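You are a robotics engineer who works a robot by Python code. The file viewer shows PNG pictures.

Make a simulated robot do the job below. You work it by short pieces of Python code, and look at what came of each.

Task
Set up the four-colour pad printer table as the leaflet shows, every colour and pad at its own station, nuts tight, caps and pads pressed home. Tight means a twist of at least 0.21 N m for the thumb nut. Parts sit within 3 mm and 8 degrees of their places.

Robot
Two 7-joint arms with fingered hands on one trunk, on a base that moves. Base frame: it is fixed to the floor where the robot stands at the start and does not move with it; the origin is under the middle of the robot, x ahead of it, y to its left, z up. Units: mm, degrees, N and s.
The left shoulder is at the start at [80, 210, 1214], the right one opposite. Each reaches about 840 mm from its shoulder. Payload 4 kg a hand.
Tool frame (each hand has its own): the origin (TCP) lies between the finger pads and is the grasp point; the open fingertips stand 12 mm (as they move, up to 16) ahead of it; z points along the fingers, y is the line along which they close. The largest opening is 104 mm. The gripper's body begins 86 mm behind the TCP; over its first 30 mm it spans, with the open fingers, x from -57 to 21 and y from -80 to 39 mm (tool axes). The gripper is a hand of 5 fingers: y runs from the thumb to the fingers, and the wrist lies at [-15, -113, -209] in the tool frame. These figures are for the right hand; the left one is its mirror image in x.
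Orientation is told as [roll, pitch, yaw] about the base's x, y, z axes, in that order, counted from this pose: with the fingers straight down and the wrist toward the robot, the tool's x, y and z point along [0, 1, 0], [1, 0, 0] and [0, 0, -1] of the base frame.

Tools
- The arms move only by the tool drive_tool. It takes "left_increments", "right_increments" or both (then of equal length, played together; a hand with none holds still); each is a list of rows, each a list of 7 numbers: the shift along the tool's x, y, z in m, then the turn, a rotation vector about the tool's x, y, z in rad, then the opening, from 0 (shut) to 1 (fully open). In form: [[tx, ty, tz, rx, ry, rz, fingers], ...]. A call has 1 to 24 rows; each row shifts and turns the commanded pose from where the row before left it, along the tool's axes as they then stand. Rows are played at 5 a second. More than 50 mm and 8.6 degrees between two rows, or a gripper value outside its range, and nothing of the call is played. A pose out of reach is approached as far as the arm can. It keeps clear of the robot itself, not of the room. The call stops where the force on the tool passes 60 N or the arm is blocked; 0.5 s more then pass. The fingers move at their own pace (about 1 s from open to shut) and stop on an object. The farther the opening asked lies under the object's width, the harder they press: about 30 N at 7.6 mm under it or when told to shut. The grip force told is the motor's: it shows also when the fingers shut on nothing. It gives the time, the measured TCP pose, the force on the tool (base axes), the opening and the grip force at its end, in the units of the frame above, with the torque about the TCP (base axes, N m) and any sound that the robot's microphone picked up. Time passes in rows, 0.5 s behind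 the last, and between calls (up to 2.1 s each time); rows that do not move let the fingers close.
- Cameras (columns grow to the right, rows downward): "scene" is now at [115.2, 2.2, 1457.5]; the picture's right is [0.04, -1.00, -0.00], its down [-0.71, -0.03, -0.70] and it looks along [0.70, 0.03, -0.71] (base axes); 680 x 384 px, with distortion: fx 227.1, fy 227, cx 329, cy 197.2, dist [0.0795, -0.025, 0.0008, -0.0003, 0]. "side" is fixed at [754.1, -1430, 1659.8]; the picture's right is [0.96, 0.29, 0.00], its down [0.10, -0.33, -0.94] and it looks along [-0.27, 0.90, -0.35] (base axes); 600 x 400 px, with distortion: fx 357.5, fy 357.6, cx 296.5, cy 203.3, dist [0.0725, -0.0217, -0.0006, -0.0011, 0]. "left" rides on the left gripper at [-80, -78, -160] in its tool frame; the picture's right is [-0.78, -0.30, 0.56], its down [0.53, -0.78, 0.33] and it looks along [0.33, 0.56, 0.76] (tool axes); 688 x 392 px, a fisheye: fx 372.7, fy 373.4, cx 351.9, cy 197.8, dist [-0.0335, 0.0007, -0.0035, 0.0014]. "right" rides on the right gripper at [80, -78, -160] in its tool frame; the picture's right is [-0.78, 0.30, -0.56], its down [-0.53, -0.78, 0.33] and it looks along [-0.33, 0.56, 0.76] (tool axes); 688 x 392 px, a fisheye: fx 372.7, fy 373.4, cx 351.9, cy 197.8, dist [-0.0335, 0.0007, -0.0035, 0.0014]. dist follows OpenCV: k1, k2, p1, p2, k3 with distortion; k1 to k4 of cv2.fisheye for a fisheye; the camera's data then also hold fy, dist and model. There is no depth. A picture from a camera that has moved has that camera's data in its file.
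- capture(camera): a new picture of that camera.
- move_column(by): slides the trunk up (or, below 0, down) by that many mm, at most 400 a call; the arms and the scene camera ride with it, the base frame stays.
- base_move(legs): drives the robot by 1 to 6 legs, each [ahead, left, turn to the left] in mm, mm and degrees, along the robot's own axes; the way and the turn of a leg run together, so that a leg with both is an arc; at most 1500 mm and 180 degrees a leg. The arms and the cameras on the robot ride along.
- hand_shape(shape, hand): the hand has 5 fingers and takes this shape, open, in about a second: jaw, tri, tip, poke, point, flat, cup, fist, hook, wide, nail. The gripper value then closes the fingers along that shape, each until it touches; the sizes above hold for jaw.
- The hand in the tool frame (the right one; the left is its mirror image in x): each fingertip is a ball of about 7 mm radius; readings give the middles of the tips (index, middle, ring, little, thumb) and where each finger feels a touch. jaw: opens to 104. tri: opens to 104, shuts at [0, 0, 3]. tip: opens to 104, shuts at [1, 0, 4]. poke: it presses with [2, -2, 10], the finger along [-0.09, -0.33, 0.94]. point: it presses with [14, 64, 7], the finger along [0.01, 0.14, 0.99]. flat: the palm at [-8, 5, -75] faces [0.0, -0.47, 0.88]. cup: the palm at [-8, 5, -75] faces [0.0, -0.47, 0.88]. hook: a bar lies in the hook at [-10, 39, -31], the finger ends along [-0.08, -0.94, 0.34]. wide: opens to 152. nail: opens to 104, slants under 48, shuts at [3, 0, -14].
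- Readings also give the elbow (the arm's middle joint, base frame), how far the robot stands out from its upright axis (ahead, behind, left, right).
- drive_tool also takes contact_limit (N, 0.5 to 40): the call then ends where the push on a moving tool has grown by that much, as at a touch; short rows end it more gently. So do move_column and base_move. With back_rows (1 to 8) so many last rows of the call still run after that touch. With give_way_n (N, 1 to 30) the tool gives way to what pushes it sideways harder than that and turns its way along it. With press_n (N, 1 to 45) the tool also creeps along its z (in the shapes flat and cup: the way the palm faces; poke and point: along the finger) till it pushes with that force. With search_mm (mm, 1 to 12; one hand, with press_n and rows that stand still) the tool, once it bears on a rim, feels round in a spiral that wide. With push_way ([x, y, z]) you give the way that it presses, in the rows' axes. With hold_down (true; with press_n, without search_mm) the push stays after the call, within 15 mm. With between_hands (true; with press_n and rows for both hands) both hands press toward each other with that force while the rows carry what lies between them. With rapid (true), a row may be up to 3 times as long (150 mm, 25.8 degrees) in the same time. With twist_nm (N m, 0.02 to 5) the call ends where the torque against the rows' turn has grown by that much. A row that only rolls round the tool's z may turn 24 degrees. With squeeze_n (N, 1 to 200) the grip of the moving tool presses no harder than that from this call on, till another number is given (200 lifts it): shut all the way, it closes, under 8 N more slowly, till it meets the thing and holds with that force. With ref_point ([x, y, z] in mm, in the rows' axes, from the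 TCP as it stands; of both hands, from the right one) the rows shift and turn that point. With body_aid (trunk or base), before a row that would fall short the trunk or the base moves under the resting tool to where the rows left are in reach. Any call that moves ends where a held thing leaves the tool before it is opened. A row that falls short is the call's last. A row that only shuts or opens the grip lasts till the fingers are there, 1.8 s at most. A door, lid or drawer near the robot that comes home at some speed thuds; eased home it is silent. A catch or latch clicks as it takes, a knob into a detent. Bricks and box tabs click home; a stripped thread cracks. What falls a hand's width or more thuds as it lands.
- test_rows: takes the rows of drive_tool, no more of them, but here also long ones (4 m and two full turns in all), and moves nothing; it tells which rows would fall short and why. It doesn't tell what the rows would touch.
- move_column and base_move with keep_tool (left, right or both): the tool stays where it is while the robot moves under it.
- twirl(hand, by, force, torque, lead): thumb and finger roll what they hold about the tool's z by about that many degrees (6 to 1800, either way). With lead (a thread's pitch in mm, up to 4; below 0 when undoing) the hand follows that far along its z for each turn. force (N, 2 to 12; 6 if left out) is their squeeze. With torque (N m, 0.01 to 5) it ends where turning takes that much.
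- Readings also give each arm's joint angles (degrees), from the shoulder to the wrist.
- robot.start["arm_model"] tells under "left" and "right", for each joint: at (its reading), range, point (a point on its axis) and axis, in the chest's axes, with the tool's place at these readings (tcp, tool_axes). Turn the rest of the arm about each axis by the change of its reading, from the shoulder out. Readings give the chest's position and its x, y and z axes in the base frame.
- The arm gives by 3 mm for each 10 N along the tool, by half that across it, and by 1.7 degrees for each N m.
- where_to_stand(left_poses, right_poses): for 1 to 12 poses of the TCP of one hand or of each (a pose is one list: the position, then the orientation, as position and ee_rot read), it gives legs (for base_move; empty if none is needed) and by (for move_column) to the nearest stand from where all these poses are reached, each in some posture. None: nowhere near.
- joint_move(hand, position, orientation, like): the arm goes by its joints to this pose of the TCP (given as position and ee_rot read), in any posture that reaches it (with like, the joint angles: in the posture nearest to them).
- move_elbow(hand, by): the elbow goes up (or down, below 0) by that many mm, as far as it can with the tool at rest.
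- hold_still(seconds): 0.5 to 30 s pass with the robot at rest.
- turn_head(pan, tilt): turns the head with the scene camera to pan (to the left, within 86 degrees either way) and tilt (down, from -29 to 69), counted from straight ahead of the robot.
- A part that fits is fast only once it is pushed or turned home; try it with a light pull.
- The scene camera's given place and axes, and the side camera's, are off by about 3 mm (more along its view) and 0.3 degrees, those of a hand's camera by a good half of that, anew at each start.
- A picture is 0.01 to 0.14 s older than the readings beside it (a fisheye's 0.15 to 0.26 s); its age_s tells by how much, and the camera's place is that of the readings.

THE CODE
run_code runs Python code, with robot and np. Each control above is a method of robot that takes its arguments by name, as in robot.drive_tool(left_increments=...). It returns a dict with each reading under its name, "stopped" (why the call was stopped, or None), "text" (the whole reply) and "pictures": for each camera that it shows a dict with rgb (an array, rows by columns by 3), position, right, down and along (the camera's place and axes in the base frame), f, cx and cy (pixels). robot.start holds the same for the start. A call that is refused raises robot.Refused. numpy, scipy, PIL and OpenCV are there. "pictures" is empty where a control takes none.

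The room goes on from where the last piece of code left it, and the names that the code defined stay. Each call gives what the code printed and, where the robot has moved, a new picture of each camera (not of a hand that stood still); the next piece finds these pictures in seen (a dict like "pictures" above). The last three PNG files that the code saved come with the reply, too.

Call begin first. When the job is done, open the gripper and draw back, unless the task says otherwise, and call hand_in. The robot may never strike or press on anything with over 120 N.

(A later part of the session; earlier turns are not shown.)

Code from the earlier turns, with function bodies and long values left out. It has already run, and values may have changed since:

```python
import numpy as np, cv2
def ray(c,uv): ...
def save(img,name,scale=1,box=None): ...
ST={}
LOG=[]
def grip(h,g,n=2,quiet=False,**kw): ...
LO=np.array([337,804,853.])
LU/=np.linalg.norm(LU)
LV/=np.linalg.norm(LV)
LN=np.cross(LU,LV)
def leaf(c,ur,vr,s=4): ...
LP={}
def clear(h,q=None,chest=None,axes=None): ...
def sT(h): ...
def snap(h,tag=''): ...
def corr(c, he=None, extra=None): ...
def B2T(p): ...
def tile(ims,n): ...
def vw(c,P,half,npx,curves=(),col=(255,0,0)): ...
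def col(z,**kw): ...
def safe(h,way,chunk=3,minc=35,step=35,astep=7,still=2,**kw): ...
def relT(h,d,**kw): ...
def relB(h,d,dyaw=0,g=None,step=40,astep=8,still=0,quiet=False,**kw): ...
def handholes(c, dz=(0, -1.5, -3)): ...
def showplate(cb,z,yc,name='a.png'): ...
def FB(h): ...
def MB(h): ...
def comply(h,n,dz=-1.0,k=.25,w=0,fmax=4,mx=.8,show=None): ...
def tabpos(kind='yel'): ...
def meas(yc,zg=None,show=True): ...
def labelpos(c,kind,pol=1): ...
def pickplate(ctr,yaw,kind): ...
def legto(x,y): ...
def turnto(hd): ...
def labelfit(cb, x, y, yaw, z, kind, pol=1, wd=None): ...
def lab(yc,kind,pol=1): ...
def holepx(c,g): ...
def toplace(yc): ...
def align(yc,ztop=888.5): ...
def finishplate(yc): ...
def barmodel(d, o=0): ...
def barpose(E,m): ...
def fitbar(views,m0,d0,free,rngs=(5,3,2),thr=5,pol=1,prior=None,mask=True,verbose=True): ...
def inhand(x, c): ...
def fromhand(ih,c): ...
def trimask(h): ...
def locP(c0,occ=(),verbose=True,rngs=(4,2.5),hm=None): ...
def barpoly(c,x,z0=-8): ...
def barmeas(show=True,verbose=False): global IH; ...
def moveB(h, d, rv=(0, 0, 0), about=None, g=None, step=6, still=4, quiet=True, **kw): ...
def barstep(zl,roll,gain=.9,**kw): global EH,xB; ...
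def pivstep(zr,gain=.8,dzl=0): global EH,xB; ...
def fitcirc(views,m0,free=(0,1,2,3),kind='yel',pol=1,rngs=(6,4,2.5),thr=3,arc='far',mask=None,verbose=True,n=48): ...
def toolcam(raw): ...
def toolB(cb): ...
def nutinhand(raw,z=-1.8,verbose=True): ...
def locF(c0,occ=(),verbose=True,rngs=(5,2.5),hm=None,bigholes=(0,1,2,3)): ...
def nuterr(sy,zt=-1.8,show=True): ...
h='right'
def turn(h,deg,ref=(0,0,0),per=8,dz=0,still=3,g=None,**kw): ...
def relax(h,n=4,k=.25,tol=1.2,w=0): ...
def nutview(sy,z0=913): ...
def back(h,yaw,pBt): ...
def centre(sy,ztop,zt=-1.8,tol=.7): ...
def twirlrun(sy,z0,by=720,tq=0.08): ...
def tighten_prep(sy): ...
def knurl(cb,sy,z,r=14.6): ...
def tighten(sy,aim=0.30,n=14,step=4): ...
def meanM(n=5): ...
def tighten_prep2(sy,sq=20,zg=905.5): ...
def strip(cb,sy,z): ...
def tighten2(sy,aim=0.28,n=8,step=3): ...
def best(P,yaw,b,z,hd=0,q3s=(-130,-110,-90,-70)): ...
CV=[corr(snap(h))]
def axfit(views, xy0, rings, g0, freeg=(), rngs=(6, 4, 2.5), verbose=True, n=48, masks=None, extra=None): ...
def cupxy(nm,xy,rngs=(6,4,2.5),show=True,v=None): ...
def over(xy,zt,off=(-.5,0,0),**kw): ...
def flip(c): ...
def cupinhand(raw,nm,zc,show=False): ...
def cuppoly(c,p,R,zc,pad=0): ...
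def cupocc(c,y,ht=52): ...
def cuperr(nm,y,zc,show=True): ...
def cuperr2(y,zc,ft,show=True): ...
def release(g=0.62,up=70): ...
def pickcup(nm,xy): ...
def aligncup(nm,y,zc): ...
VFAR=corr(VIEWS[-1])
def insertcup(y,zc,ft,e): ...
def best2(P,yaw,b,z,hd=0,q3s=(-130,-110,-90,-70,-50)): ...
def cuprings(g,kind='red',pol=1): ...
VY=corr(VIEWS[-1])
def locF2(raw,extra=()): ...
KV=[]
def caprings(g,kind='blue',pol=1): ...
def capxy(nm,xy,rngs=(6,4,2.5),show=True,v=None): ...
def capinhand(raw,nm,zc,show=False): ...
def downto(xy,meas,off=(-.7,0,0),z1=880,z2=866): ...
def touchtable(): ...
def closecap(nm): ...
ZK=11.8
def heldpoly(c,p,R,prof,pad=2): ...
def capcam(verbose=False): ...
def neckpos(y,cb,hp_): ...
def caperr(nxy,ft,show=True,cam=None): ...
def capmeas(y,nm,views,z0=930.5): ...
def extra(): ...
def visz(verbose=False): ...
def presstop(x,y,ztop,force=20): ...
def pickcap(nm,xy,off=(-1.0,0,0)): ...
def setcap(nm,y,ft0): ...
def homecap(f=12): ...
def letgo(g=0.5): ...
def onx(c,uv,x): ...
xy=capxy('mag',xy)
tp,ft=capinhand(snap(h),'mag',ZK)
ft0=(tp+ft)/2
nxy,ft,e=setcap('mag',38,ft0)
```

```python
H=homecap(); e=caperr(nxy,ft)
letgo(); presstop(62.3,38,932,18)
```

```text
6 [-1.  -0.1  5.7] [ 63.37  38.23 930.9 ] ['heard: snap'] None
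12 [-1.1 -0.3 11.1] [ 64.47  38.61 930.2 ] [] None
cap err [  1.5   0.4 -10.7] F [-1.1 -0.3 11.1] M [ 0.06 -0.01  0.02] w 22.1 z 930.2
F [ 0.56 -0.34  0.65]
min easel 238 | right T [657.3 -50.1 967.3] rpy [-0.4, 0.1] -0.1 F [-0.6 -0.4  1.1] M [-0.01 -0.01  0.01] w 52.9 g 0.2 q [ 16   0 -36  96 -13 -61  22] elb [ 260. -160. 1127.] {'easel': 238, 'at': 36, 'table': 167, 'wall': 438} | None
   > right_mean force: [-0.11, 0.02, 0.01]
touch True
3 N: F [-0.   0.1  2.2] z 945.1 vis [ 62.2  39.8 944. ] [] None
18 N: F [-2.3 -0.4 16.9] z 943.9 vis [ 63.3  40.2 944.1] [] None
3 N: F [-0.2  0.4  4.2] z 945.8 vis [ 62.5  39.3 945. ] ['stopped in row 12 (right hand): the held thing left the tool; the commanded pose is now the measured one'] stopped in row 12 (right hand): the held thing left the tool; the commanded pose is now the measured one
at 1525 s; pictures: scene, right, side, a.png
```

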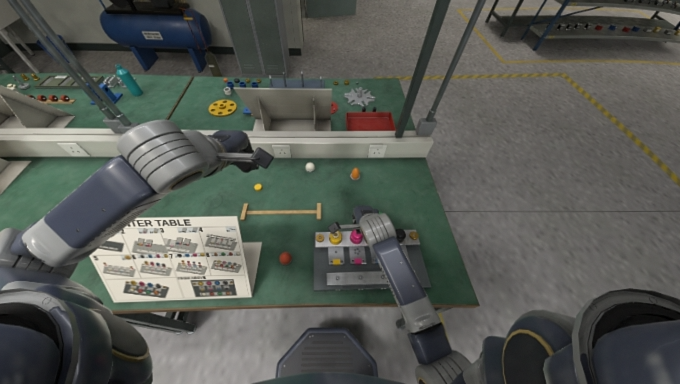

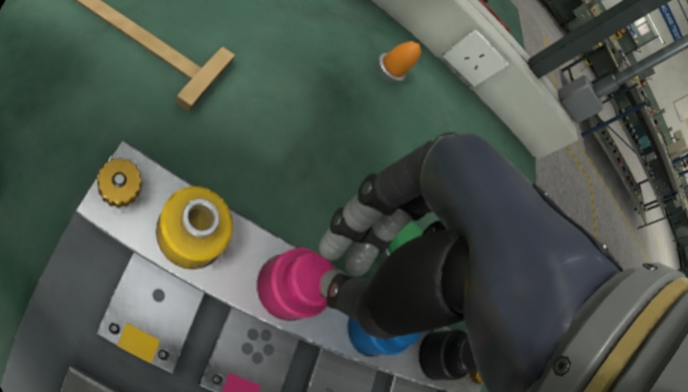

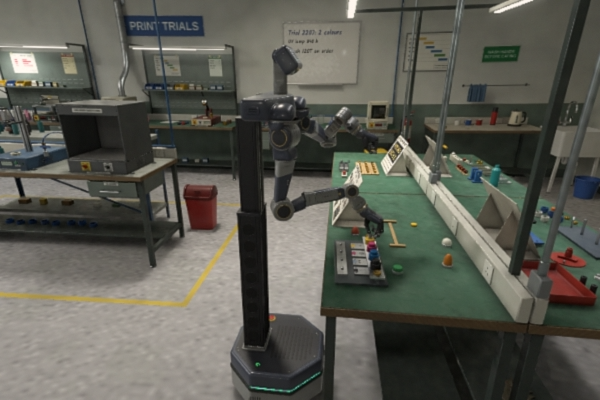

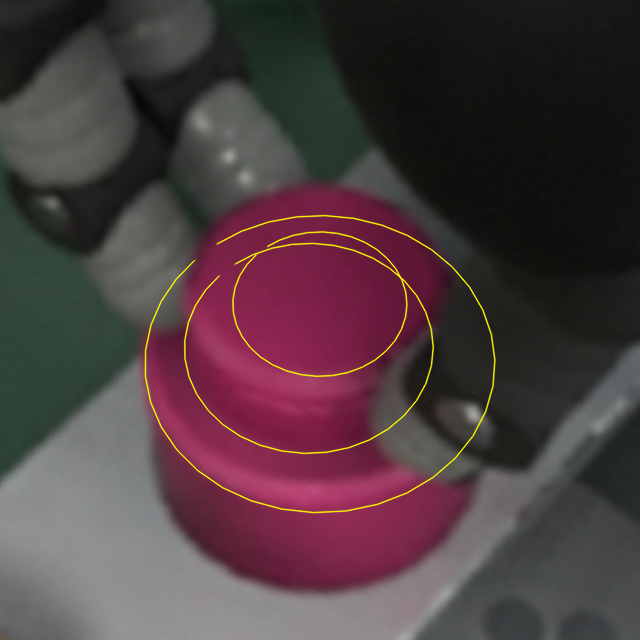

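```python
grip(h,0.5,n=2,quiet=True)
safe(h,[((742,-97,1040),0)])
col(1455); legto(388,245); turnto(22); sT(h); print(clear('left'))
xy=capxy('yel',(920,363),rngs=(10,7,4,2.5),v=VY,show=False)
safe(h,[((xy[0],xy[1],980),22),((xy[0],xy[1],905),22)],still=5)
xy=capxy('yel',xy,rngs=(10,7,4,2.5))
```

```text
min easel 276 | right T [ 743.   -95.1 1039.6] rpy [-0.1, 0.0] 0.0 F [-0.3 -0.  -0.2] M [ 0.01 -0.01  0.  ] w 51.7 g 0.0 q [ 17  20 -31  91   1 -72  15] elb [ 355. -188. 1139.] {'easel': 292, 'at': 36, 'table': 196, 'wall': 382} | None
   > right_mean force: [0.39, 0.17, 0.19]
chest [190.1, 94.0, 1451.8] None
[385.83 250.91  -0.3 ] None
[385.14 245.86  22.4 ] None
right T [ 947.5  314.1 1068. ] rpy [-0.1, 0.0] 22.6 F [-0.2  0.2 -0.4] M [ 0.01 -0.    0.  ] w 51.7 g 0.0 q [ 18  20 -32  91   1 -72  15] elb [ 626.   84. 1165.] {'easel': 136, 'at': 12, 'table': 201, 'wall': 229} | None
{'easel': 221, 'at': 35, 'table': 373, 'wall': 544}
g [850.   11.3  16. ] xy [[925.0, 361.4]] n [28, 13] med 0.07
min easel 82 | right T [923.1 361.2 906.2] rpy [-0.1, 0.2] 22.1 F [ 0.2 -0.5  0.3] M [-0.01  0.02  0.  ] w 51.7 g 0.0 q [  8  17 -34  63 -10 -45  32] elb [ 613.   94. 1160.] {'easel': 82, 'at': 13, 'table': 105, 'wall': 163} | None
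   > right_mean force: [-0.01, 0.16, -0.39]
g [850.   11.3  16. ] xy [[923.1, 361.3]] n [28, 16] med 0.11
at 1536 s; pictures: scene, right, left, side, a.png
```

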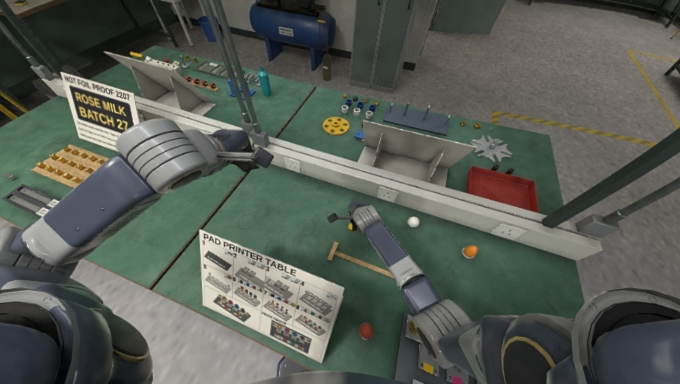

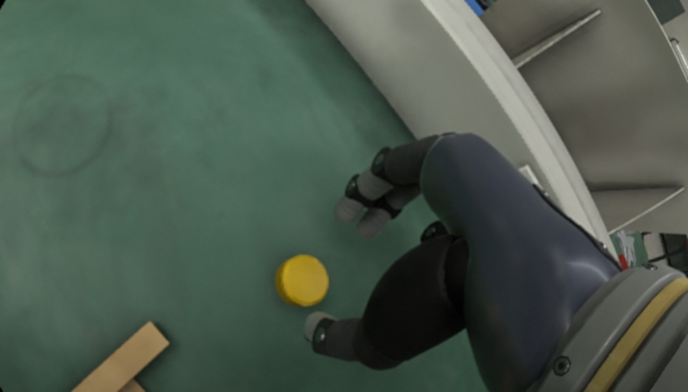

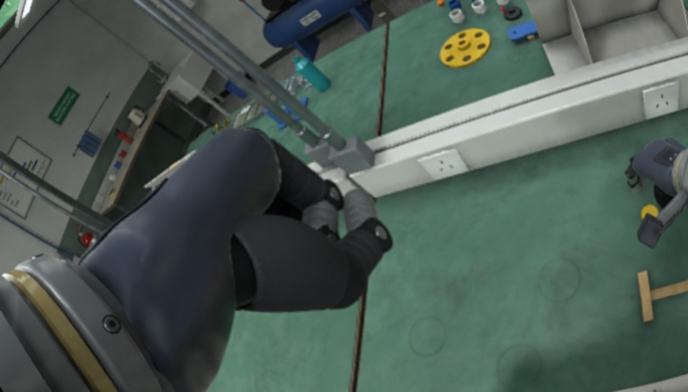

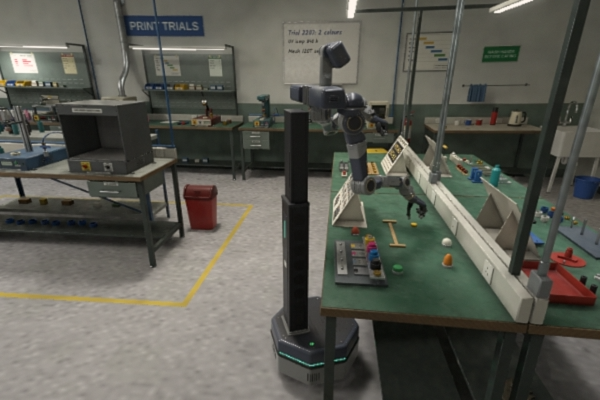

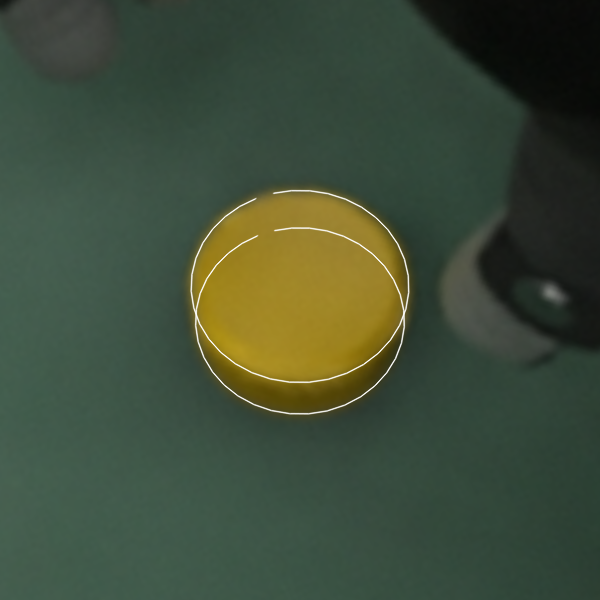

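```python
tp,ft=pickcap('yel',xy); ft0=(tp+ft)/2
```

```text
g [850.   11.3  16. ] xy [[922.9, 361.6]] n [28, 17] med 0.11
g [850.   11.3  16. ] xy [[923.9, 360.4]] n [28, 17] med 0.16
g [850.   11.3  16. ] xy [[924.6, 359.9]] n [21, 17] med 0.11
off [-1.34 -0.42 -0.5 ]
touch [925.61 363.09 862.4 ] stopped in row 8 (right hand): the force on the tool changed by as much as was asked; the commanded pose now lies on the row's line, as far along as the tool got
[ 0.   -0.53  1.06]
[925.56 362.79 861.9 ] [ 0.08  0.06 -0.08]
g [850.   11.3  16. ] xy [[924.4, 360.2]] n [18, 17] med 0.09
off [-1.14 -2.55]
right T [925.6 362.7 862. ] rpy [-0.1, 0.3] 22.0 F [ 0.2  0.3 -0.4] M [-0.03 -0.    0.  ] w 24.4 g 9.6 q [  5  20 -34  52 -12 -36  38] elb [ 626.  104. 1165.] {'easel': 81, 'at': 13, 'table': 62, 'wall': 156} | None
   > right_mean force: [0.01, -0.04, 0.19]
   > right_touch: [[6.4, 11.6, 4.9], [-6.8, 13.9, 4.0], -, -, [-0.6, -16.6, 3.4]]
top [-0.8 -2.6] foot [-0.75 -2.73]
right T [925.3 361.7 879.3] rpy [-0.2, 0.3] 22.0 F [ 0.2 -0.3 -0.2] M [ 0.06 -0.01  0.01] w 25.1 g 10.1 q [  6  18 -33  56 -11 -40  35] elb [ 620.   98. 1163.] {'easel': 82, 'at': 13, 'table': 78, 'wall': 157} | None
   > right_mean force: [0.12, -0.05, -0.02]
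   > right_touch: [[5.9, 12.0, 3.0], [-8.3, 13.6, 4.3], -, -, [-1.4, -16.9, 2.7]]
top [-0.74 -2.87] foot [-0.62 -2.91]
at 1550 s; pictures: scene, right, side, a.png, b.png
```

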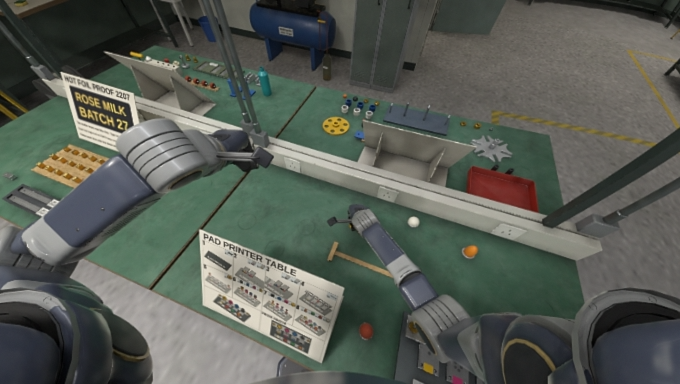

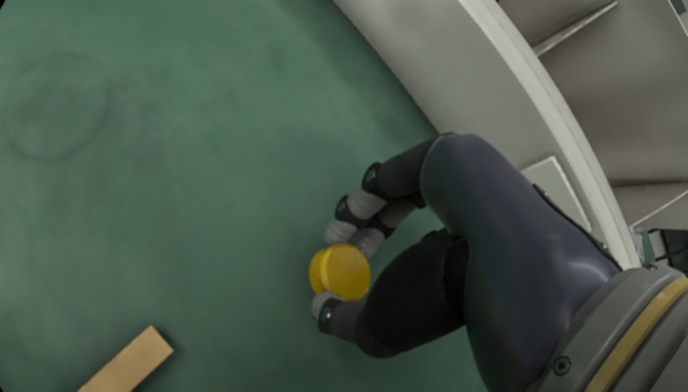

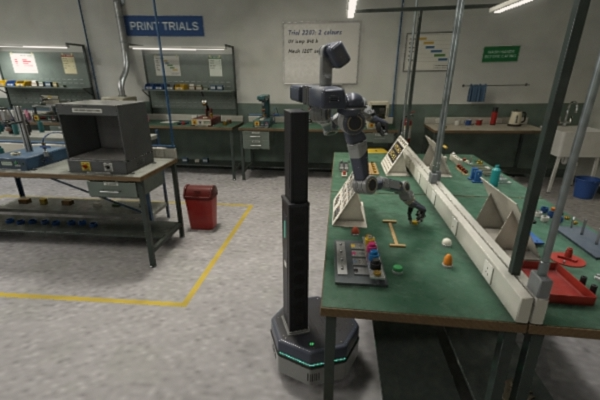

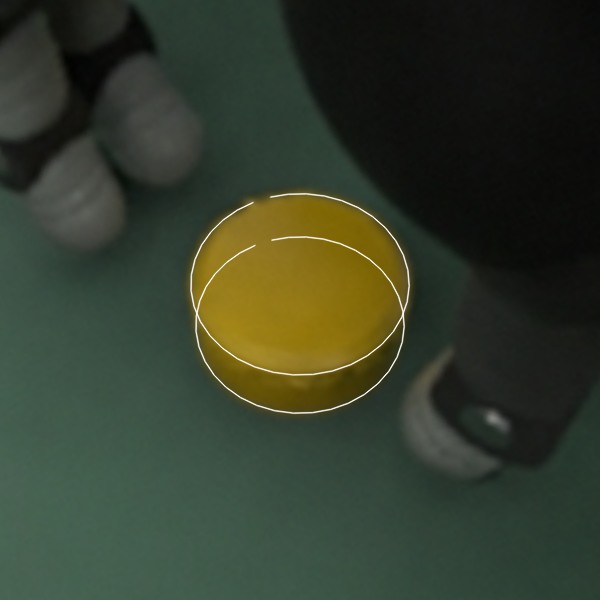

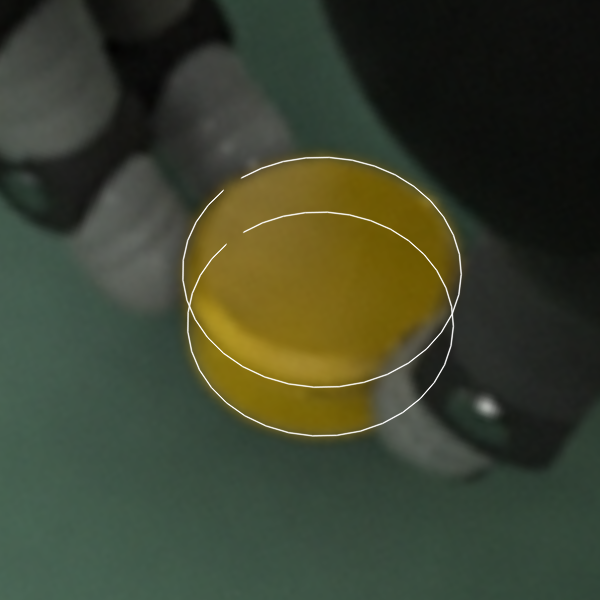

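```python
safe(h,[((925,358,960),22),((940,310,1045),22)])
tp,ft=capinhand(snap(h),'yel',ZK); ft0=(tp+ft)/2
turnto(0); legto(200,110); col(1425); sT(h)
nxy,ft,e=setcap('yel',114,ft0)
```

```text
min easel 86 | right T [ 937.   307.7 1044.3] rpy [0.3, -0.4] 21.9 F [-0.8  0.3  0.2] M [-0.02  0.    0.  ] w 25.1 g 10.3 q [ 16  15 -28  91  -1 -68  14] elb [ 603.   84. 1157.] {'easel': 125, 'at': 12, 'table': 195, 'wall': 220} | None
   > right_mean force: [0.0, -0.61, 0.16]
   > right_touch: [[5.5, 12.0, 4.4], [-7.7, 13.6, 4.4], -, -, [-1.4, -17.7, 3.0]]
top [-0.74 -2.77] foot [-0.57 -2.94]
[388.39 249.85   0.  ] None
[199.06 110.21   0.  ] None
chest [178.0, 143.2, 1425.4] None
right T [ 728.3  -44.2 1017.9] rpy [0.4, -0.3] -0.2 F [-0.2  0.1 -0.9] M [0.01 0.01 0.02] w 24.5 g 10.1 q [ 16  15 -28  91  -1 -68  14] elb [ 333. -128. 1132.] {'easel': 239, 'at': 36, 'table': 196, 'wall': 385} | None
   > right_touch: [[5.7, 11.3, 3.5], [-8.0, 13.5, 3.5], -, -, [-1.7, -17.5, 3.0]]
min easel 167 | right T [656.5  27.2 986.6] rpy [-0.1, -0.1] 0.2 F [ 0.  -1.   0.5] M [-0.01 -0.02  0.01] w 24.5 g 9.7 q [  9   3 -33  97 -14 -66  27] elb [ 275. -114. 1125.] {'easel': 167, 'at': 36, 'table': 186, 'wall': 442} | None
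   > right_mean force: [-0.04, 0.0, -0.39]
   > right_touch: [[5.9, 12.1, 4.8], [-7.6, 14.5, 3.5], -, -, [-0.7, -17.2, 2.3]]
locF [-1.06  1.4   0.19 -0.01  0.1   0.22] [(10, 6), (11, 9), (24, 23), (25, 11), (27, 12)] med 0.2
[ 63.12 113.81 929.    10.7 ] n 13 med 0.31
top [-0.93 -2.91] foot [-1.18 -2.88]
cap err [-2.1 -2.9 45.4] F [-0.   0.  -0.4] M [-0.01 -0.02  0.01] w 24.5 z 986.6
cap err [ 0.2  0.8 16.5] F [ 0. -0.  0.] M [-0.01 -0.02 -0.01] w 24.9 z 957.5
cap err [-0.2  0.3  4. ] F [ 0.2 -0.  -0.5] M [ 0.05 -0.01 -0.01] w 24.9 z 945.9
cap err [-0.5  0.1  3.5] F [ 0.1 -0.3 -0.4] M [-0.01 -0.01 -0.01] w 23.3 z 945.4
cap err [ 0.3 -0.1  2.5] F [-0.1 -0.3 -0.1] M [ 0.03  0.01 -0.01] w 24.8 z 943.0
cap err [-0.5 -0.4  1.5] F [-0.2 -0.3 -0.2] M [ 0.04  0.01 -0.01] w 24.8 z 941.9
cap err [-0.4 -0.2  0.6] F [-0.3  0.2 -0.2] M [-0.03  0.05 -0.01] w 24.8 z 941.6
cap err [ 0.1 -0.3  0.2] F [-0.6  0.2  0.8] M [0.01 0.02 0.  ] w 25.6 z 941.2
cap err [ 0.2 -0.4 -0.6] F [-0.4  0.4  2.2] M [ 0.02  0.03 -0.05] w 25.7 z 939.9
at 1569 s; pictures: scene, right, left, side, b.png, a.png
```

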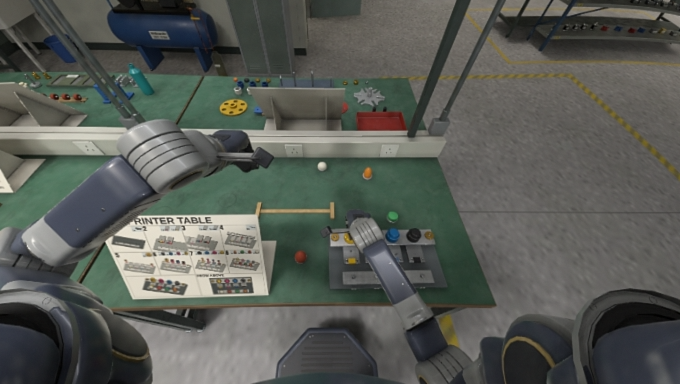

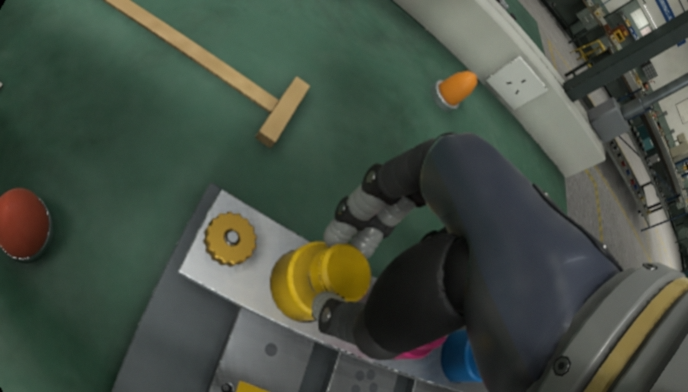

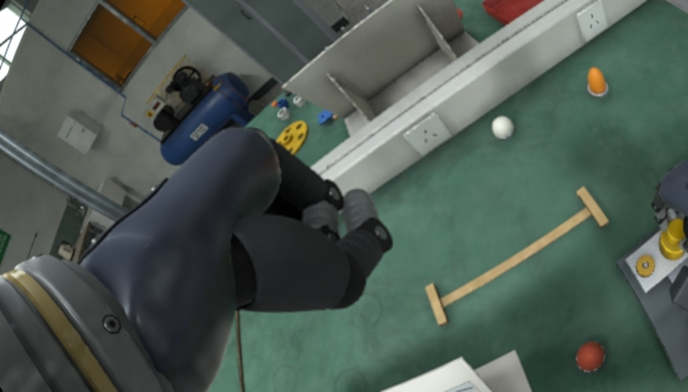

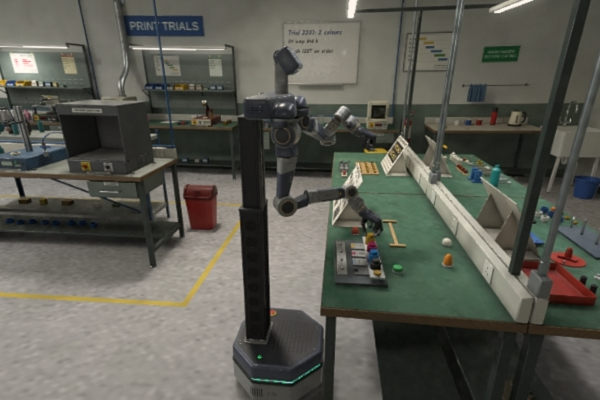

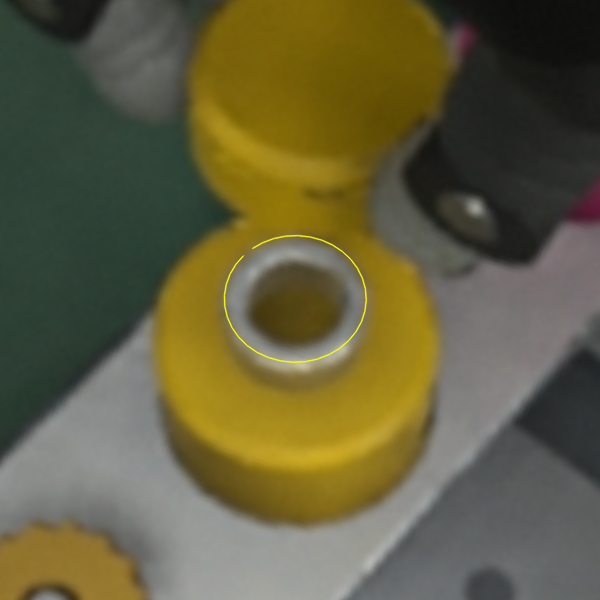

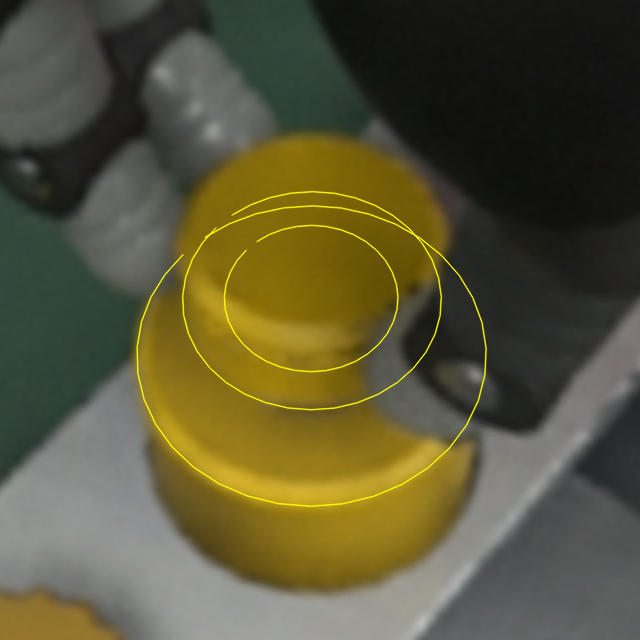

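```python
def lowercap(nxy,ft,n=13):
    e=caperr(nxy,ft)
    for i in range(n):
        F=FB(h)
        if F[2]>2.0 or e[2]<-9.5: break
        d=np.clip(.25*F[:2]*(np.abs(F[:2])>.4),-.8,.8)
        if e[2]>-1.5: d=d-np.clip(e[:2]*.6,-.7,.7)
        relB(h,(d[0],d[1],-1.0),still=4,quiet=True); e=caperr(nxy,ft)
    return e
nxy=np.array([62.5,114.4])
relB(h,(-1.1,1.2,1.6),still=4,quiet=True)
e=lowercap(nxy,ft)
```

```text
cap err [ 0.2  0.4 -0.4] F [ 0.  -0.3 -0.1] M [ 0.04 -0.02  0.02] w 25.6 z 939.8
cap err [ 0.3  0.  -1.2] F [ 0.1 -0.3 -0.2] M [-0.01  0.   -0.04] w 25.0 z 939.0
cap err [-0.6 -0.6 -2. ] F [ 0.5  0.1 -0.1] M [ 0.03 -0.01 -0.01] w 26.1 z 939.5
cap err [ 0.2  0.1 -3.6] F [ 0.1 -0.2 -0.2] M [-0.02 -0.01  0.  ] w 26.1 z 937.1
cap err [-0.7 -0.1 -3.9] F [0.2 0.1 0.3] M [-0.01  0.01  0.  ] w 25.1 z 936.1
cap err [-0.5  0.4 -4.9] F [ 0.3 -0.4 -0.4] M [-0.   -0.02 -0.01] w 24.5 z 936.1
cap err [-0.6  0.4 -4.7] F [ 0.  -0.  -0.2] M [-0.02  0.    0.02] w 24.5 z 936.1
cap err [-0.7  0.8 -6.5] F [ 0.3 -0.1 -0.2] M [0.   0.   0.02] w 24.7 z 933.5
cap err [-0.6  0.5 -8.2] F [-0.1 -0.  -0. ] M [ 0.02 -0.    0.01] w 24.7 z 931.7
cap err [-0.5  0.2 -8.8] F [ 0.3 -0.   0.1] M [ 0.04  0.02 -0.01] w 24.7 z 932.2
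cap err [-0.4  1.1 -9.4] F [ 0.  -0.2  0.8] M [0.01 0.02 0.03] w 24.7 z 930.6
cap err [-0.1  0.8 -9.4] F [ 0.2 -0.4  2.8] M [-0.02  0.05  0.  ] w 24.8 z 930.5
at 1583 s; pictures: scene, right, side, a.png
```

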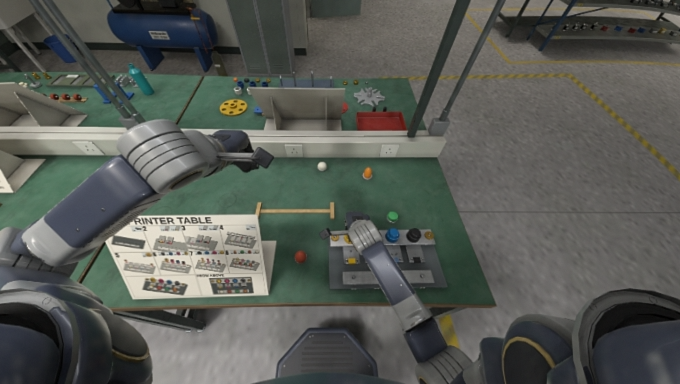

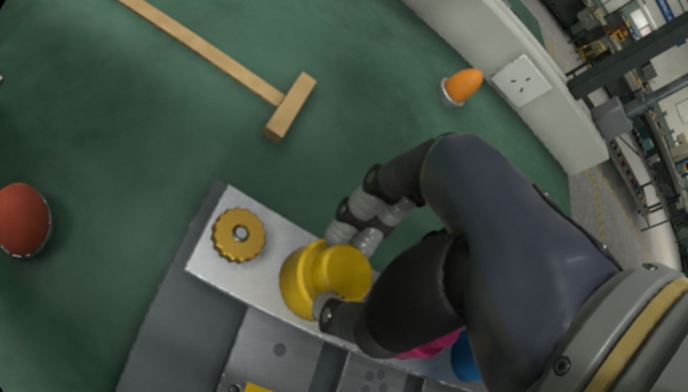

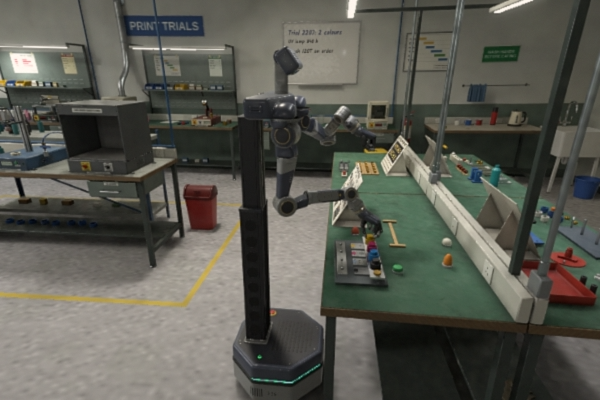

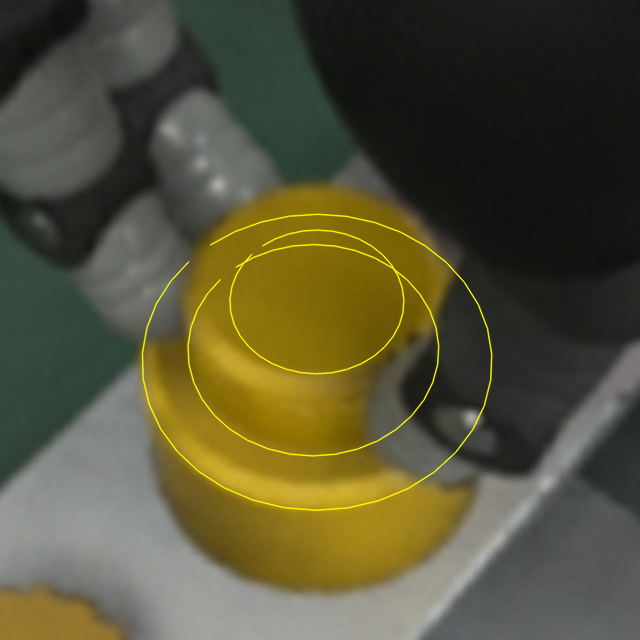

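```python
print([l for t in LOG[-6:] for l in t.split('\n') if 'heard' in l])
H=homecap(); e=caperr(nxy,ft)
letgo(); presstop(62.3,114,932,18)
```

```text
['heard: snap']
6 [-1.5  0.1  5.1] [ 63.94 117.18 930.1 ] [] None
12 [-1.6 -0.3 10.8] [ 65.21 116.92 929.2 ] [] None
cap err [  0.9   1.6 -10.5] F [-1.6 -0.3 10.8] M [-0.    0.03 -0.02] w 23.8 z 929.2
F [0.1  0.12 1.06]
min easel 165 | right T [655.3  27.7 966.4] rpy [0.3, 0.1] 0.2 F [-0.6  0.5 -0.2] M [-0.02 -0.03  0.03] w 52.0 g 0.1 q [  8   2 -32  94 -15 -62  27] elb [ 270. -109. 1127.] {'easel': 165, 'at': 36, 'table': 165, 'wall': 439} | None
   > right_mean force: [0.29, 0.1, 0.07]
touch True
3 N: F [-0.1  0.5  3. ] z 946.1 vis [ 63.4 114.8 945.7] [] None
18 N: F [-2.5 -0.3 16.7] z 946.4 vis [ 63.8 115.7 945.3] [] None
3 N: F [-0.2 -0.5  4.2] z 944.8 vis [ 62.6 115.1 945.7] [] None
at 1608 s; pictures: scene, right, side, a.png
```

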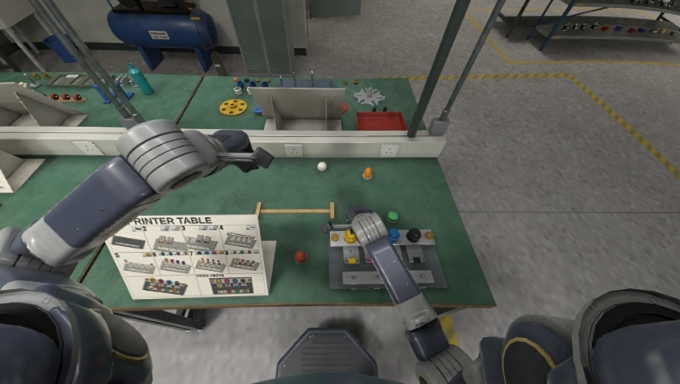

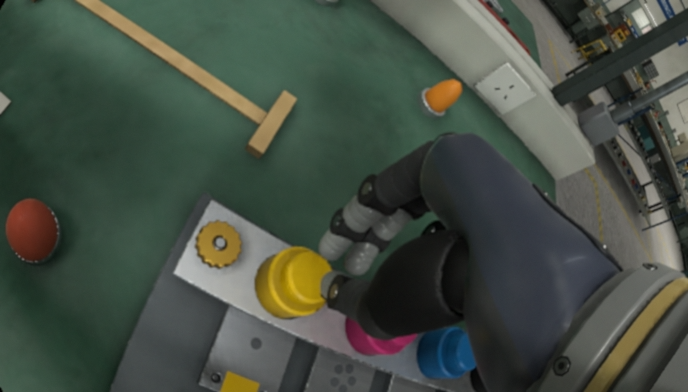

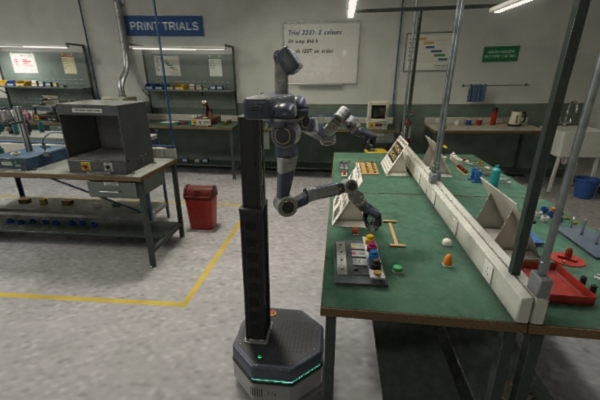

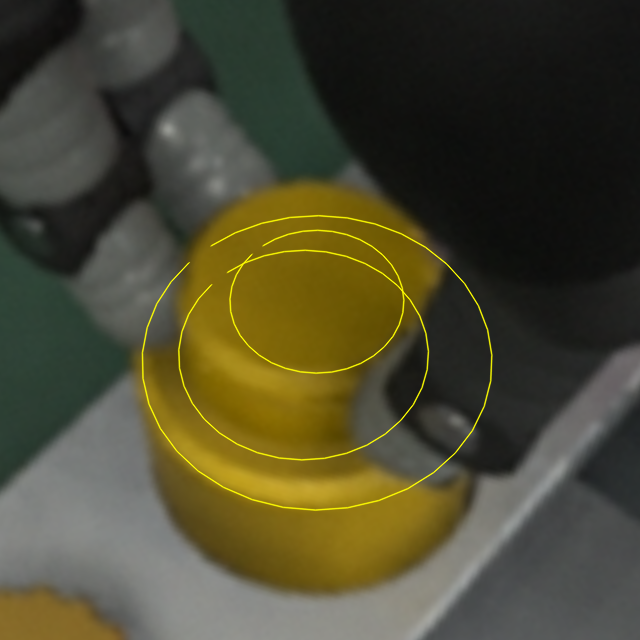

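```python
print(list(LP.keys()),LO,LU,LV)
def uvof(c):
    d=ray(c,(450,130)); t=((LO-c['position'])@LN)/(d@LN); P=c['position']+t*d-LO; return P@LU,P@LV
for k,c in LP.items(): print(k,np.round(uvof(c)))
ims=[]
for k,c in LP.items():
    u,v=uvof(c)
    ims.append((k,u,v))
sel=sorted(ims,key=lambda t:t[2])[:4]
save(tile([leaf(LP[k],(u-110,u+110),(v-65,v+65),3.2) for k,u,v in sel],2),'a.png')
```

```text
['tr', 'br', 'p4', 'p2', 'p1', 'p5', 'p6', 'fin'] [337. 804. 853.] [ 0.17 -0.98  0.  ] [0.47 0.08 0.88]
tr [324. 125.]
br [323.  20.]
p4 [375. 215.]
p2 [189. 213.]
p1 [102. 215.]
p5 [ 98. 195.]
p6 [185. 127.]
fin [144.  33.]
at 1608 s; pictures: a.png
```

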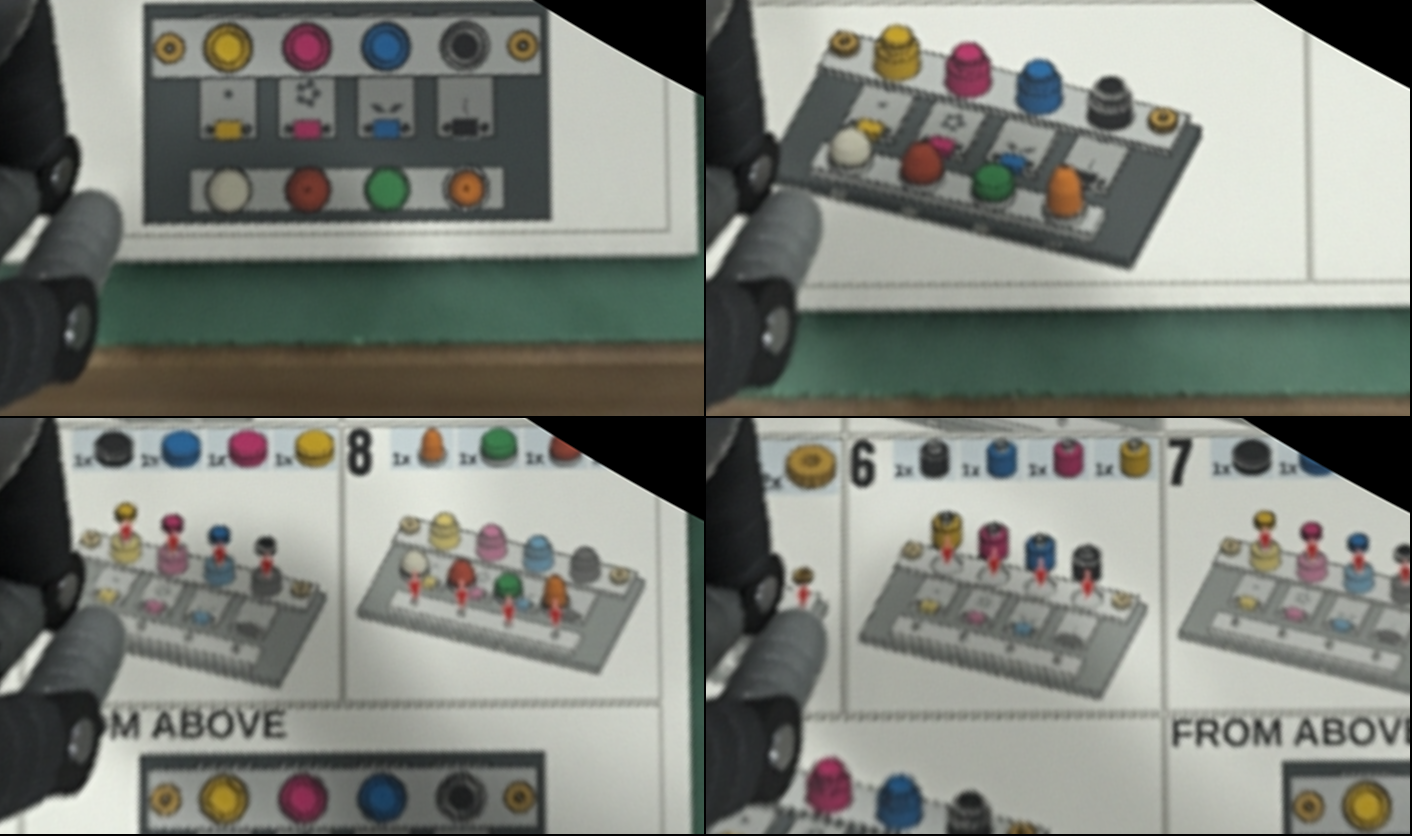

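```python
grip(h,0.62,n=2,quiet=True); safe(h,[((690,20,1030),0)])
for b in ((200,110),(200,170),(150,110)):
    print(b,[best2(P,90,b,1425,0,q3s=(-110,-90,-70,-50)) for P in ((597,215,862),B2T((-74,38,891)))])
for b in ((70,40),(70,110),(100,0)):
    print(b,'yaw0',[best2(B2T((-74,y,891)),0,b,1400,0,q3s=(-70,-50,-35)) for y in (114,-38,-114)])
```

```text
min easel 176 | right T [ 687.4   20.7 1028.5] rpy [-0.4, 0.2] 0.0 F [-0.  -0.1  0.5] M [ 0.01  0.01 -0.01] w 63.0 g 0.0 q [  7  12 -31  98  -9 -74  25] elb [ 322. -115. 1128.] {'easel': 176, 'at': 36, 'table': 201, 'wall': 427} | None
   > right_mean force: [0.04, -0.16, 0.17]
(200, 110) [([2, 33, -70, 50, 69, -43, -61], 63, 1171), ([68, -4, -50, 84, 32, -93, -110], 330, 1127)]
(200, 170) [([20, 37, -90, 58, 78, -41, -63], 63, 1185), ([74, 2, -50, 80, 35, -97, -115], 330, 1125)]
(150, 110) [([-10, 37, -50, 36, 70, -47, -73], 63, 1179), ([67, 43, -110, 75, 87, -55, -85], 330, 1212)]
(70, 40) yaw0 [([-4, 7, -35, 80, -22, -58, 47], 198, 1100), ([32, -4, -35, 89, -5, -49, 4], 335, 1102), ([47, -3, -35, 88, 8, -50, -16], 407, 1101)]
(70, 110) yaw0 [([12, -1, -35, 86, -17, -53, 29], 198, 1100), ([47, -4, -35, 89, 7, -50, -15], 335, 1102), ([58, 2, -35, 84, 18, -53, -30], 407, 1100)]
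(100, 0) yaw0 [([-13, 8, -35, 80, -26, -63, 56], 198, 1101), ([26, -10, -35, 93, -13, -48, 13], 335, 1107), ([45, -12, -35, 94, 2, -48, -14], 407, 1109)]
at 1611 s; pictures: scene, right, side
```

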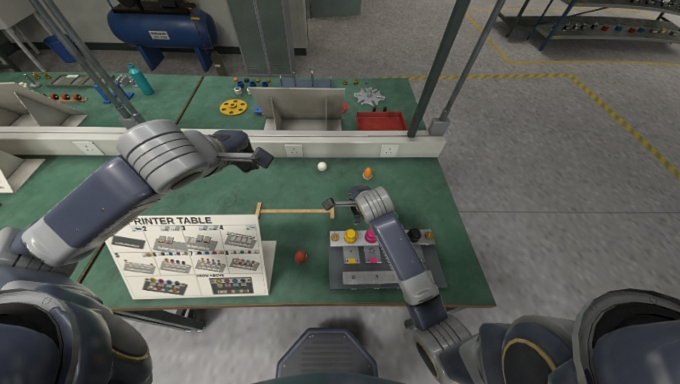

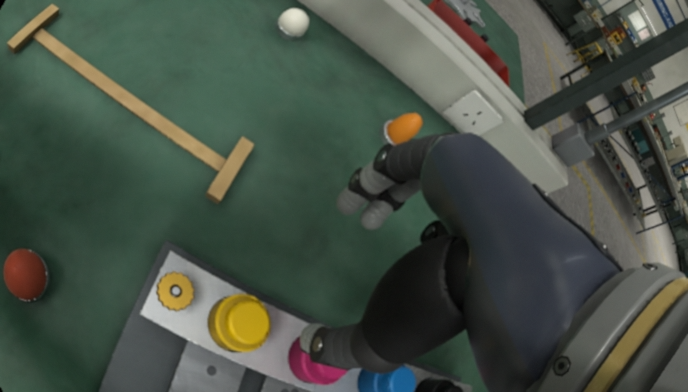

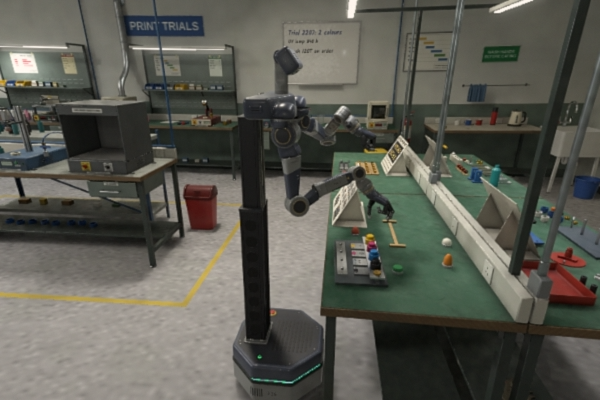

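```python
PV=[]
safe(h,[((680,80,1010),45),((660,120,980),90)],still=5); PV.append(corr(snap(h)))
safe(h,[((600,130,935),90)],still=5); PV.append(corr(snap(h)))
safe(h,[((597,212,935),90)],still=5); PV.append(corr(snap(h)))
save(tile([vw(v,(597,213,870),42,480) for v in PV],3),'a.png')
```

```text
min easel 160 | right T [663.2 120.5 979.9] rpy [-0.1, -0.3] 89.9 F [-0.6  0.1  0.8] M [-0.   -0.02  0.  ] w 63.0 g 0.0 q [  9  30 -39  68  52 -76 -67] elb [ 408. -134. 1157.] {'easel': 160, 'at': 35, 'table': 182, 'wall': 416} | None
   > right_mean force: [-0.32, -0.12, -0.04]
min easel 150 | right T [599.8 127.2 936.3] rpy [0.0, 0.2] 90.0 F [-1.4 -0.3  0.7] M [ 0.01 -0.03  0.  ] w 63.0 g 0.0 q [ 12  17 -41  76  45 -73 -68] elb [ 346. -130. 1134.] {'easel': 150, 'at': 35, 'table': 137, 'wall': 463} | None
   > right_mean force: [-0.14, -0.27, -0.25]
min easel 63 | right T [596.8 214.7 934.2] rpy [-0.4, -0.1] 90.0 F [-0.1  0.4  0. ] M [ 0.03 -0.02  0.  ] w 63.0 g 0.0 q [ -3  25 -43  67  46 -62 -56] elb [ 391. -107. 1146.] {'easel': 63, 'at': 35, 'table': 134, 'wall': 466} | None
   > right_mean force: [-0.12, 0.03, 0.27]
at 1620 s; pictures: scene, right, side, a.png
```

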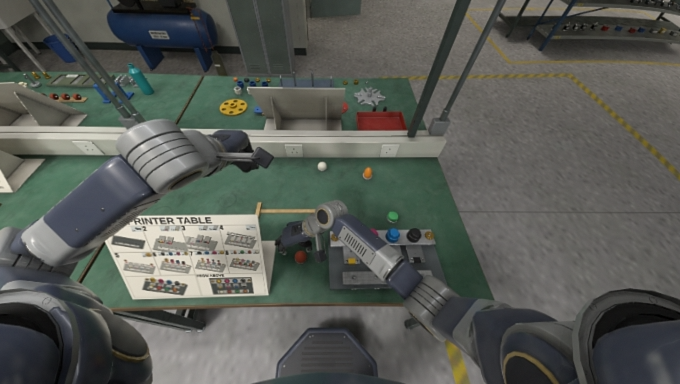

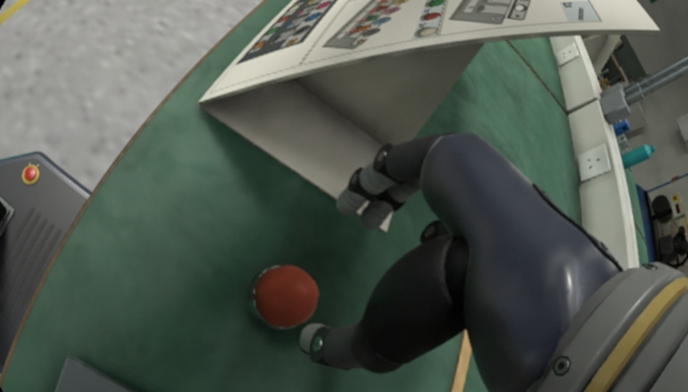

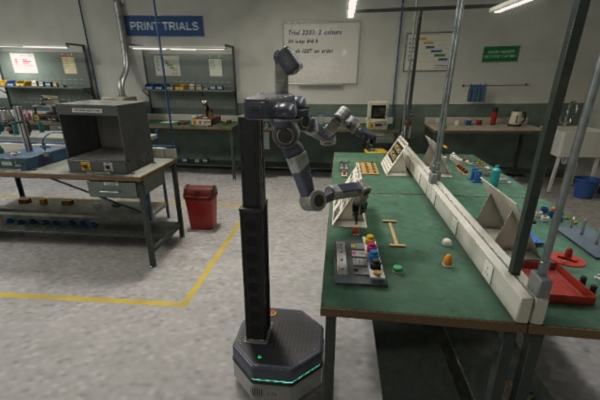

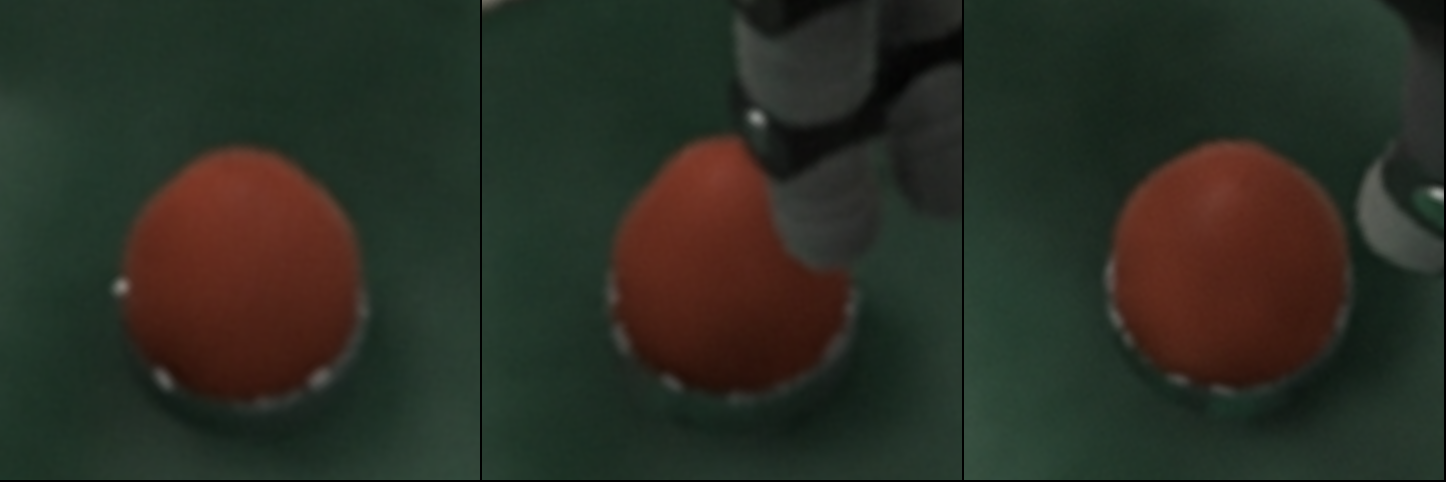

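```python
def gam(im,g=.55): return (255*(im/255.)**g).astype(np.uint8)
ims=[gam(vw(v,(597,213,868),36,440)) for v in PV]
ims+=[gam(vw(v,P,36,440),.7) for v,P in ((CV[3],(768,-150,868)),(VFAR,(990,-68,872)),(KV[3],(1030,137,868)))]
save(tile(ims,3),'a.png')
```

```text
at 1620 s; pictures: a.png
```

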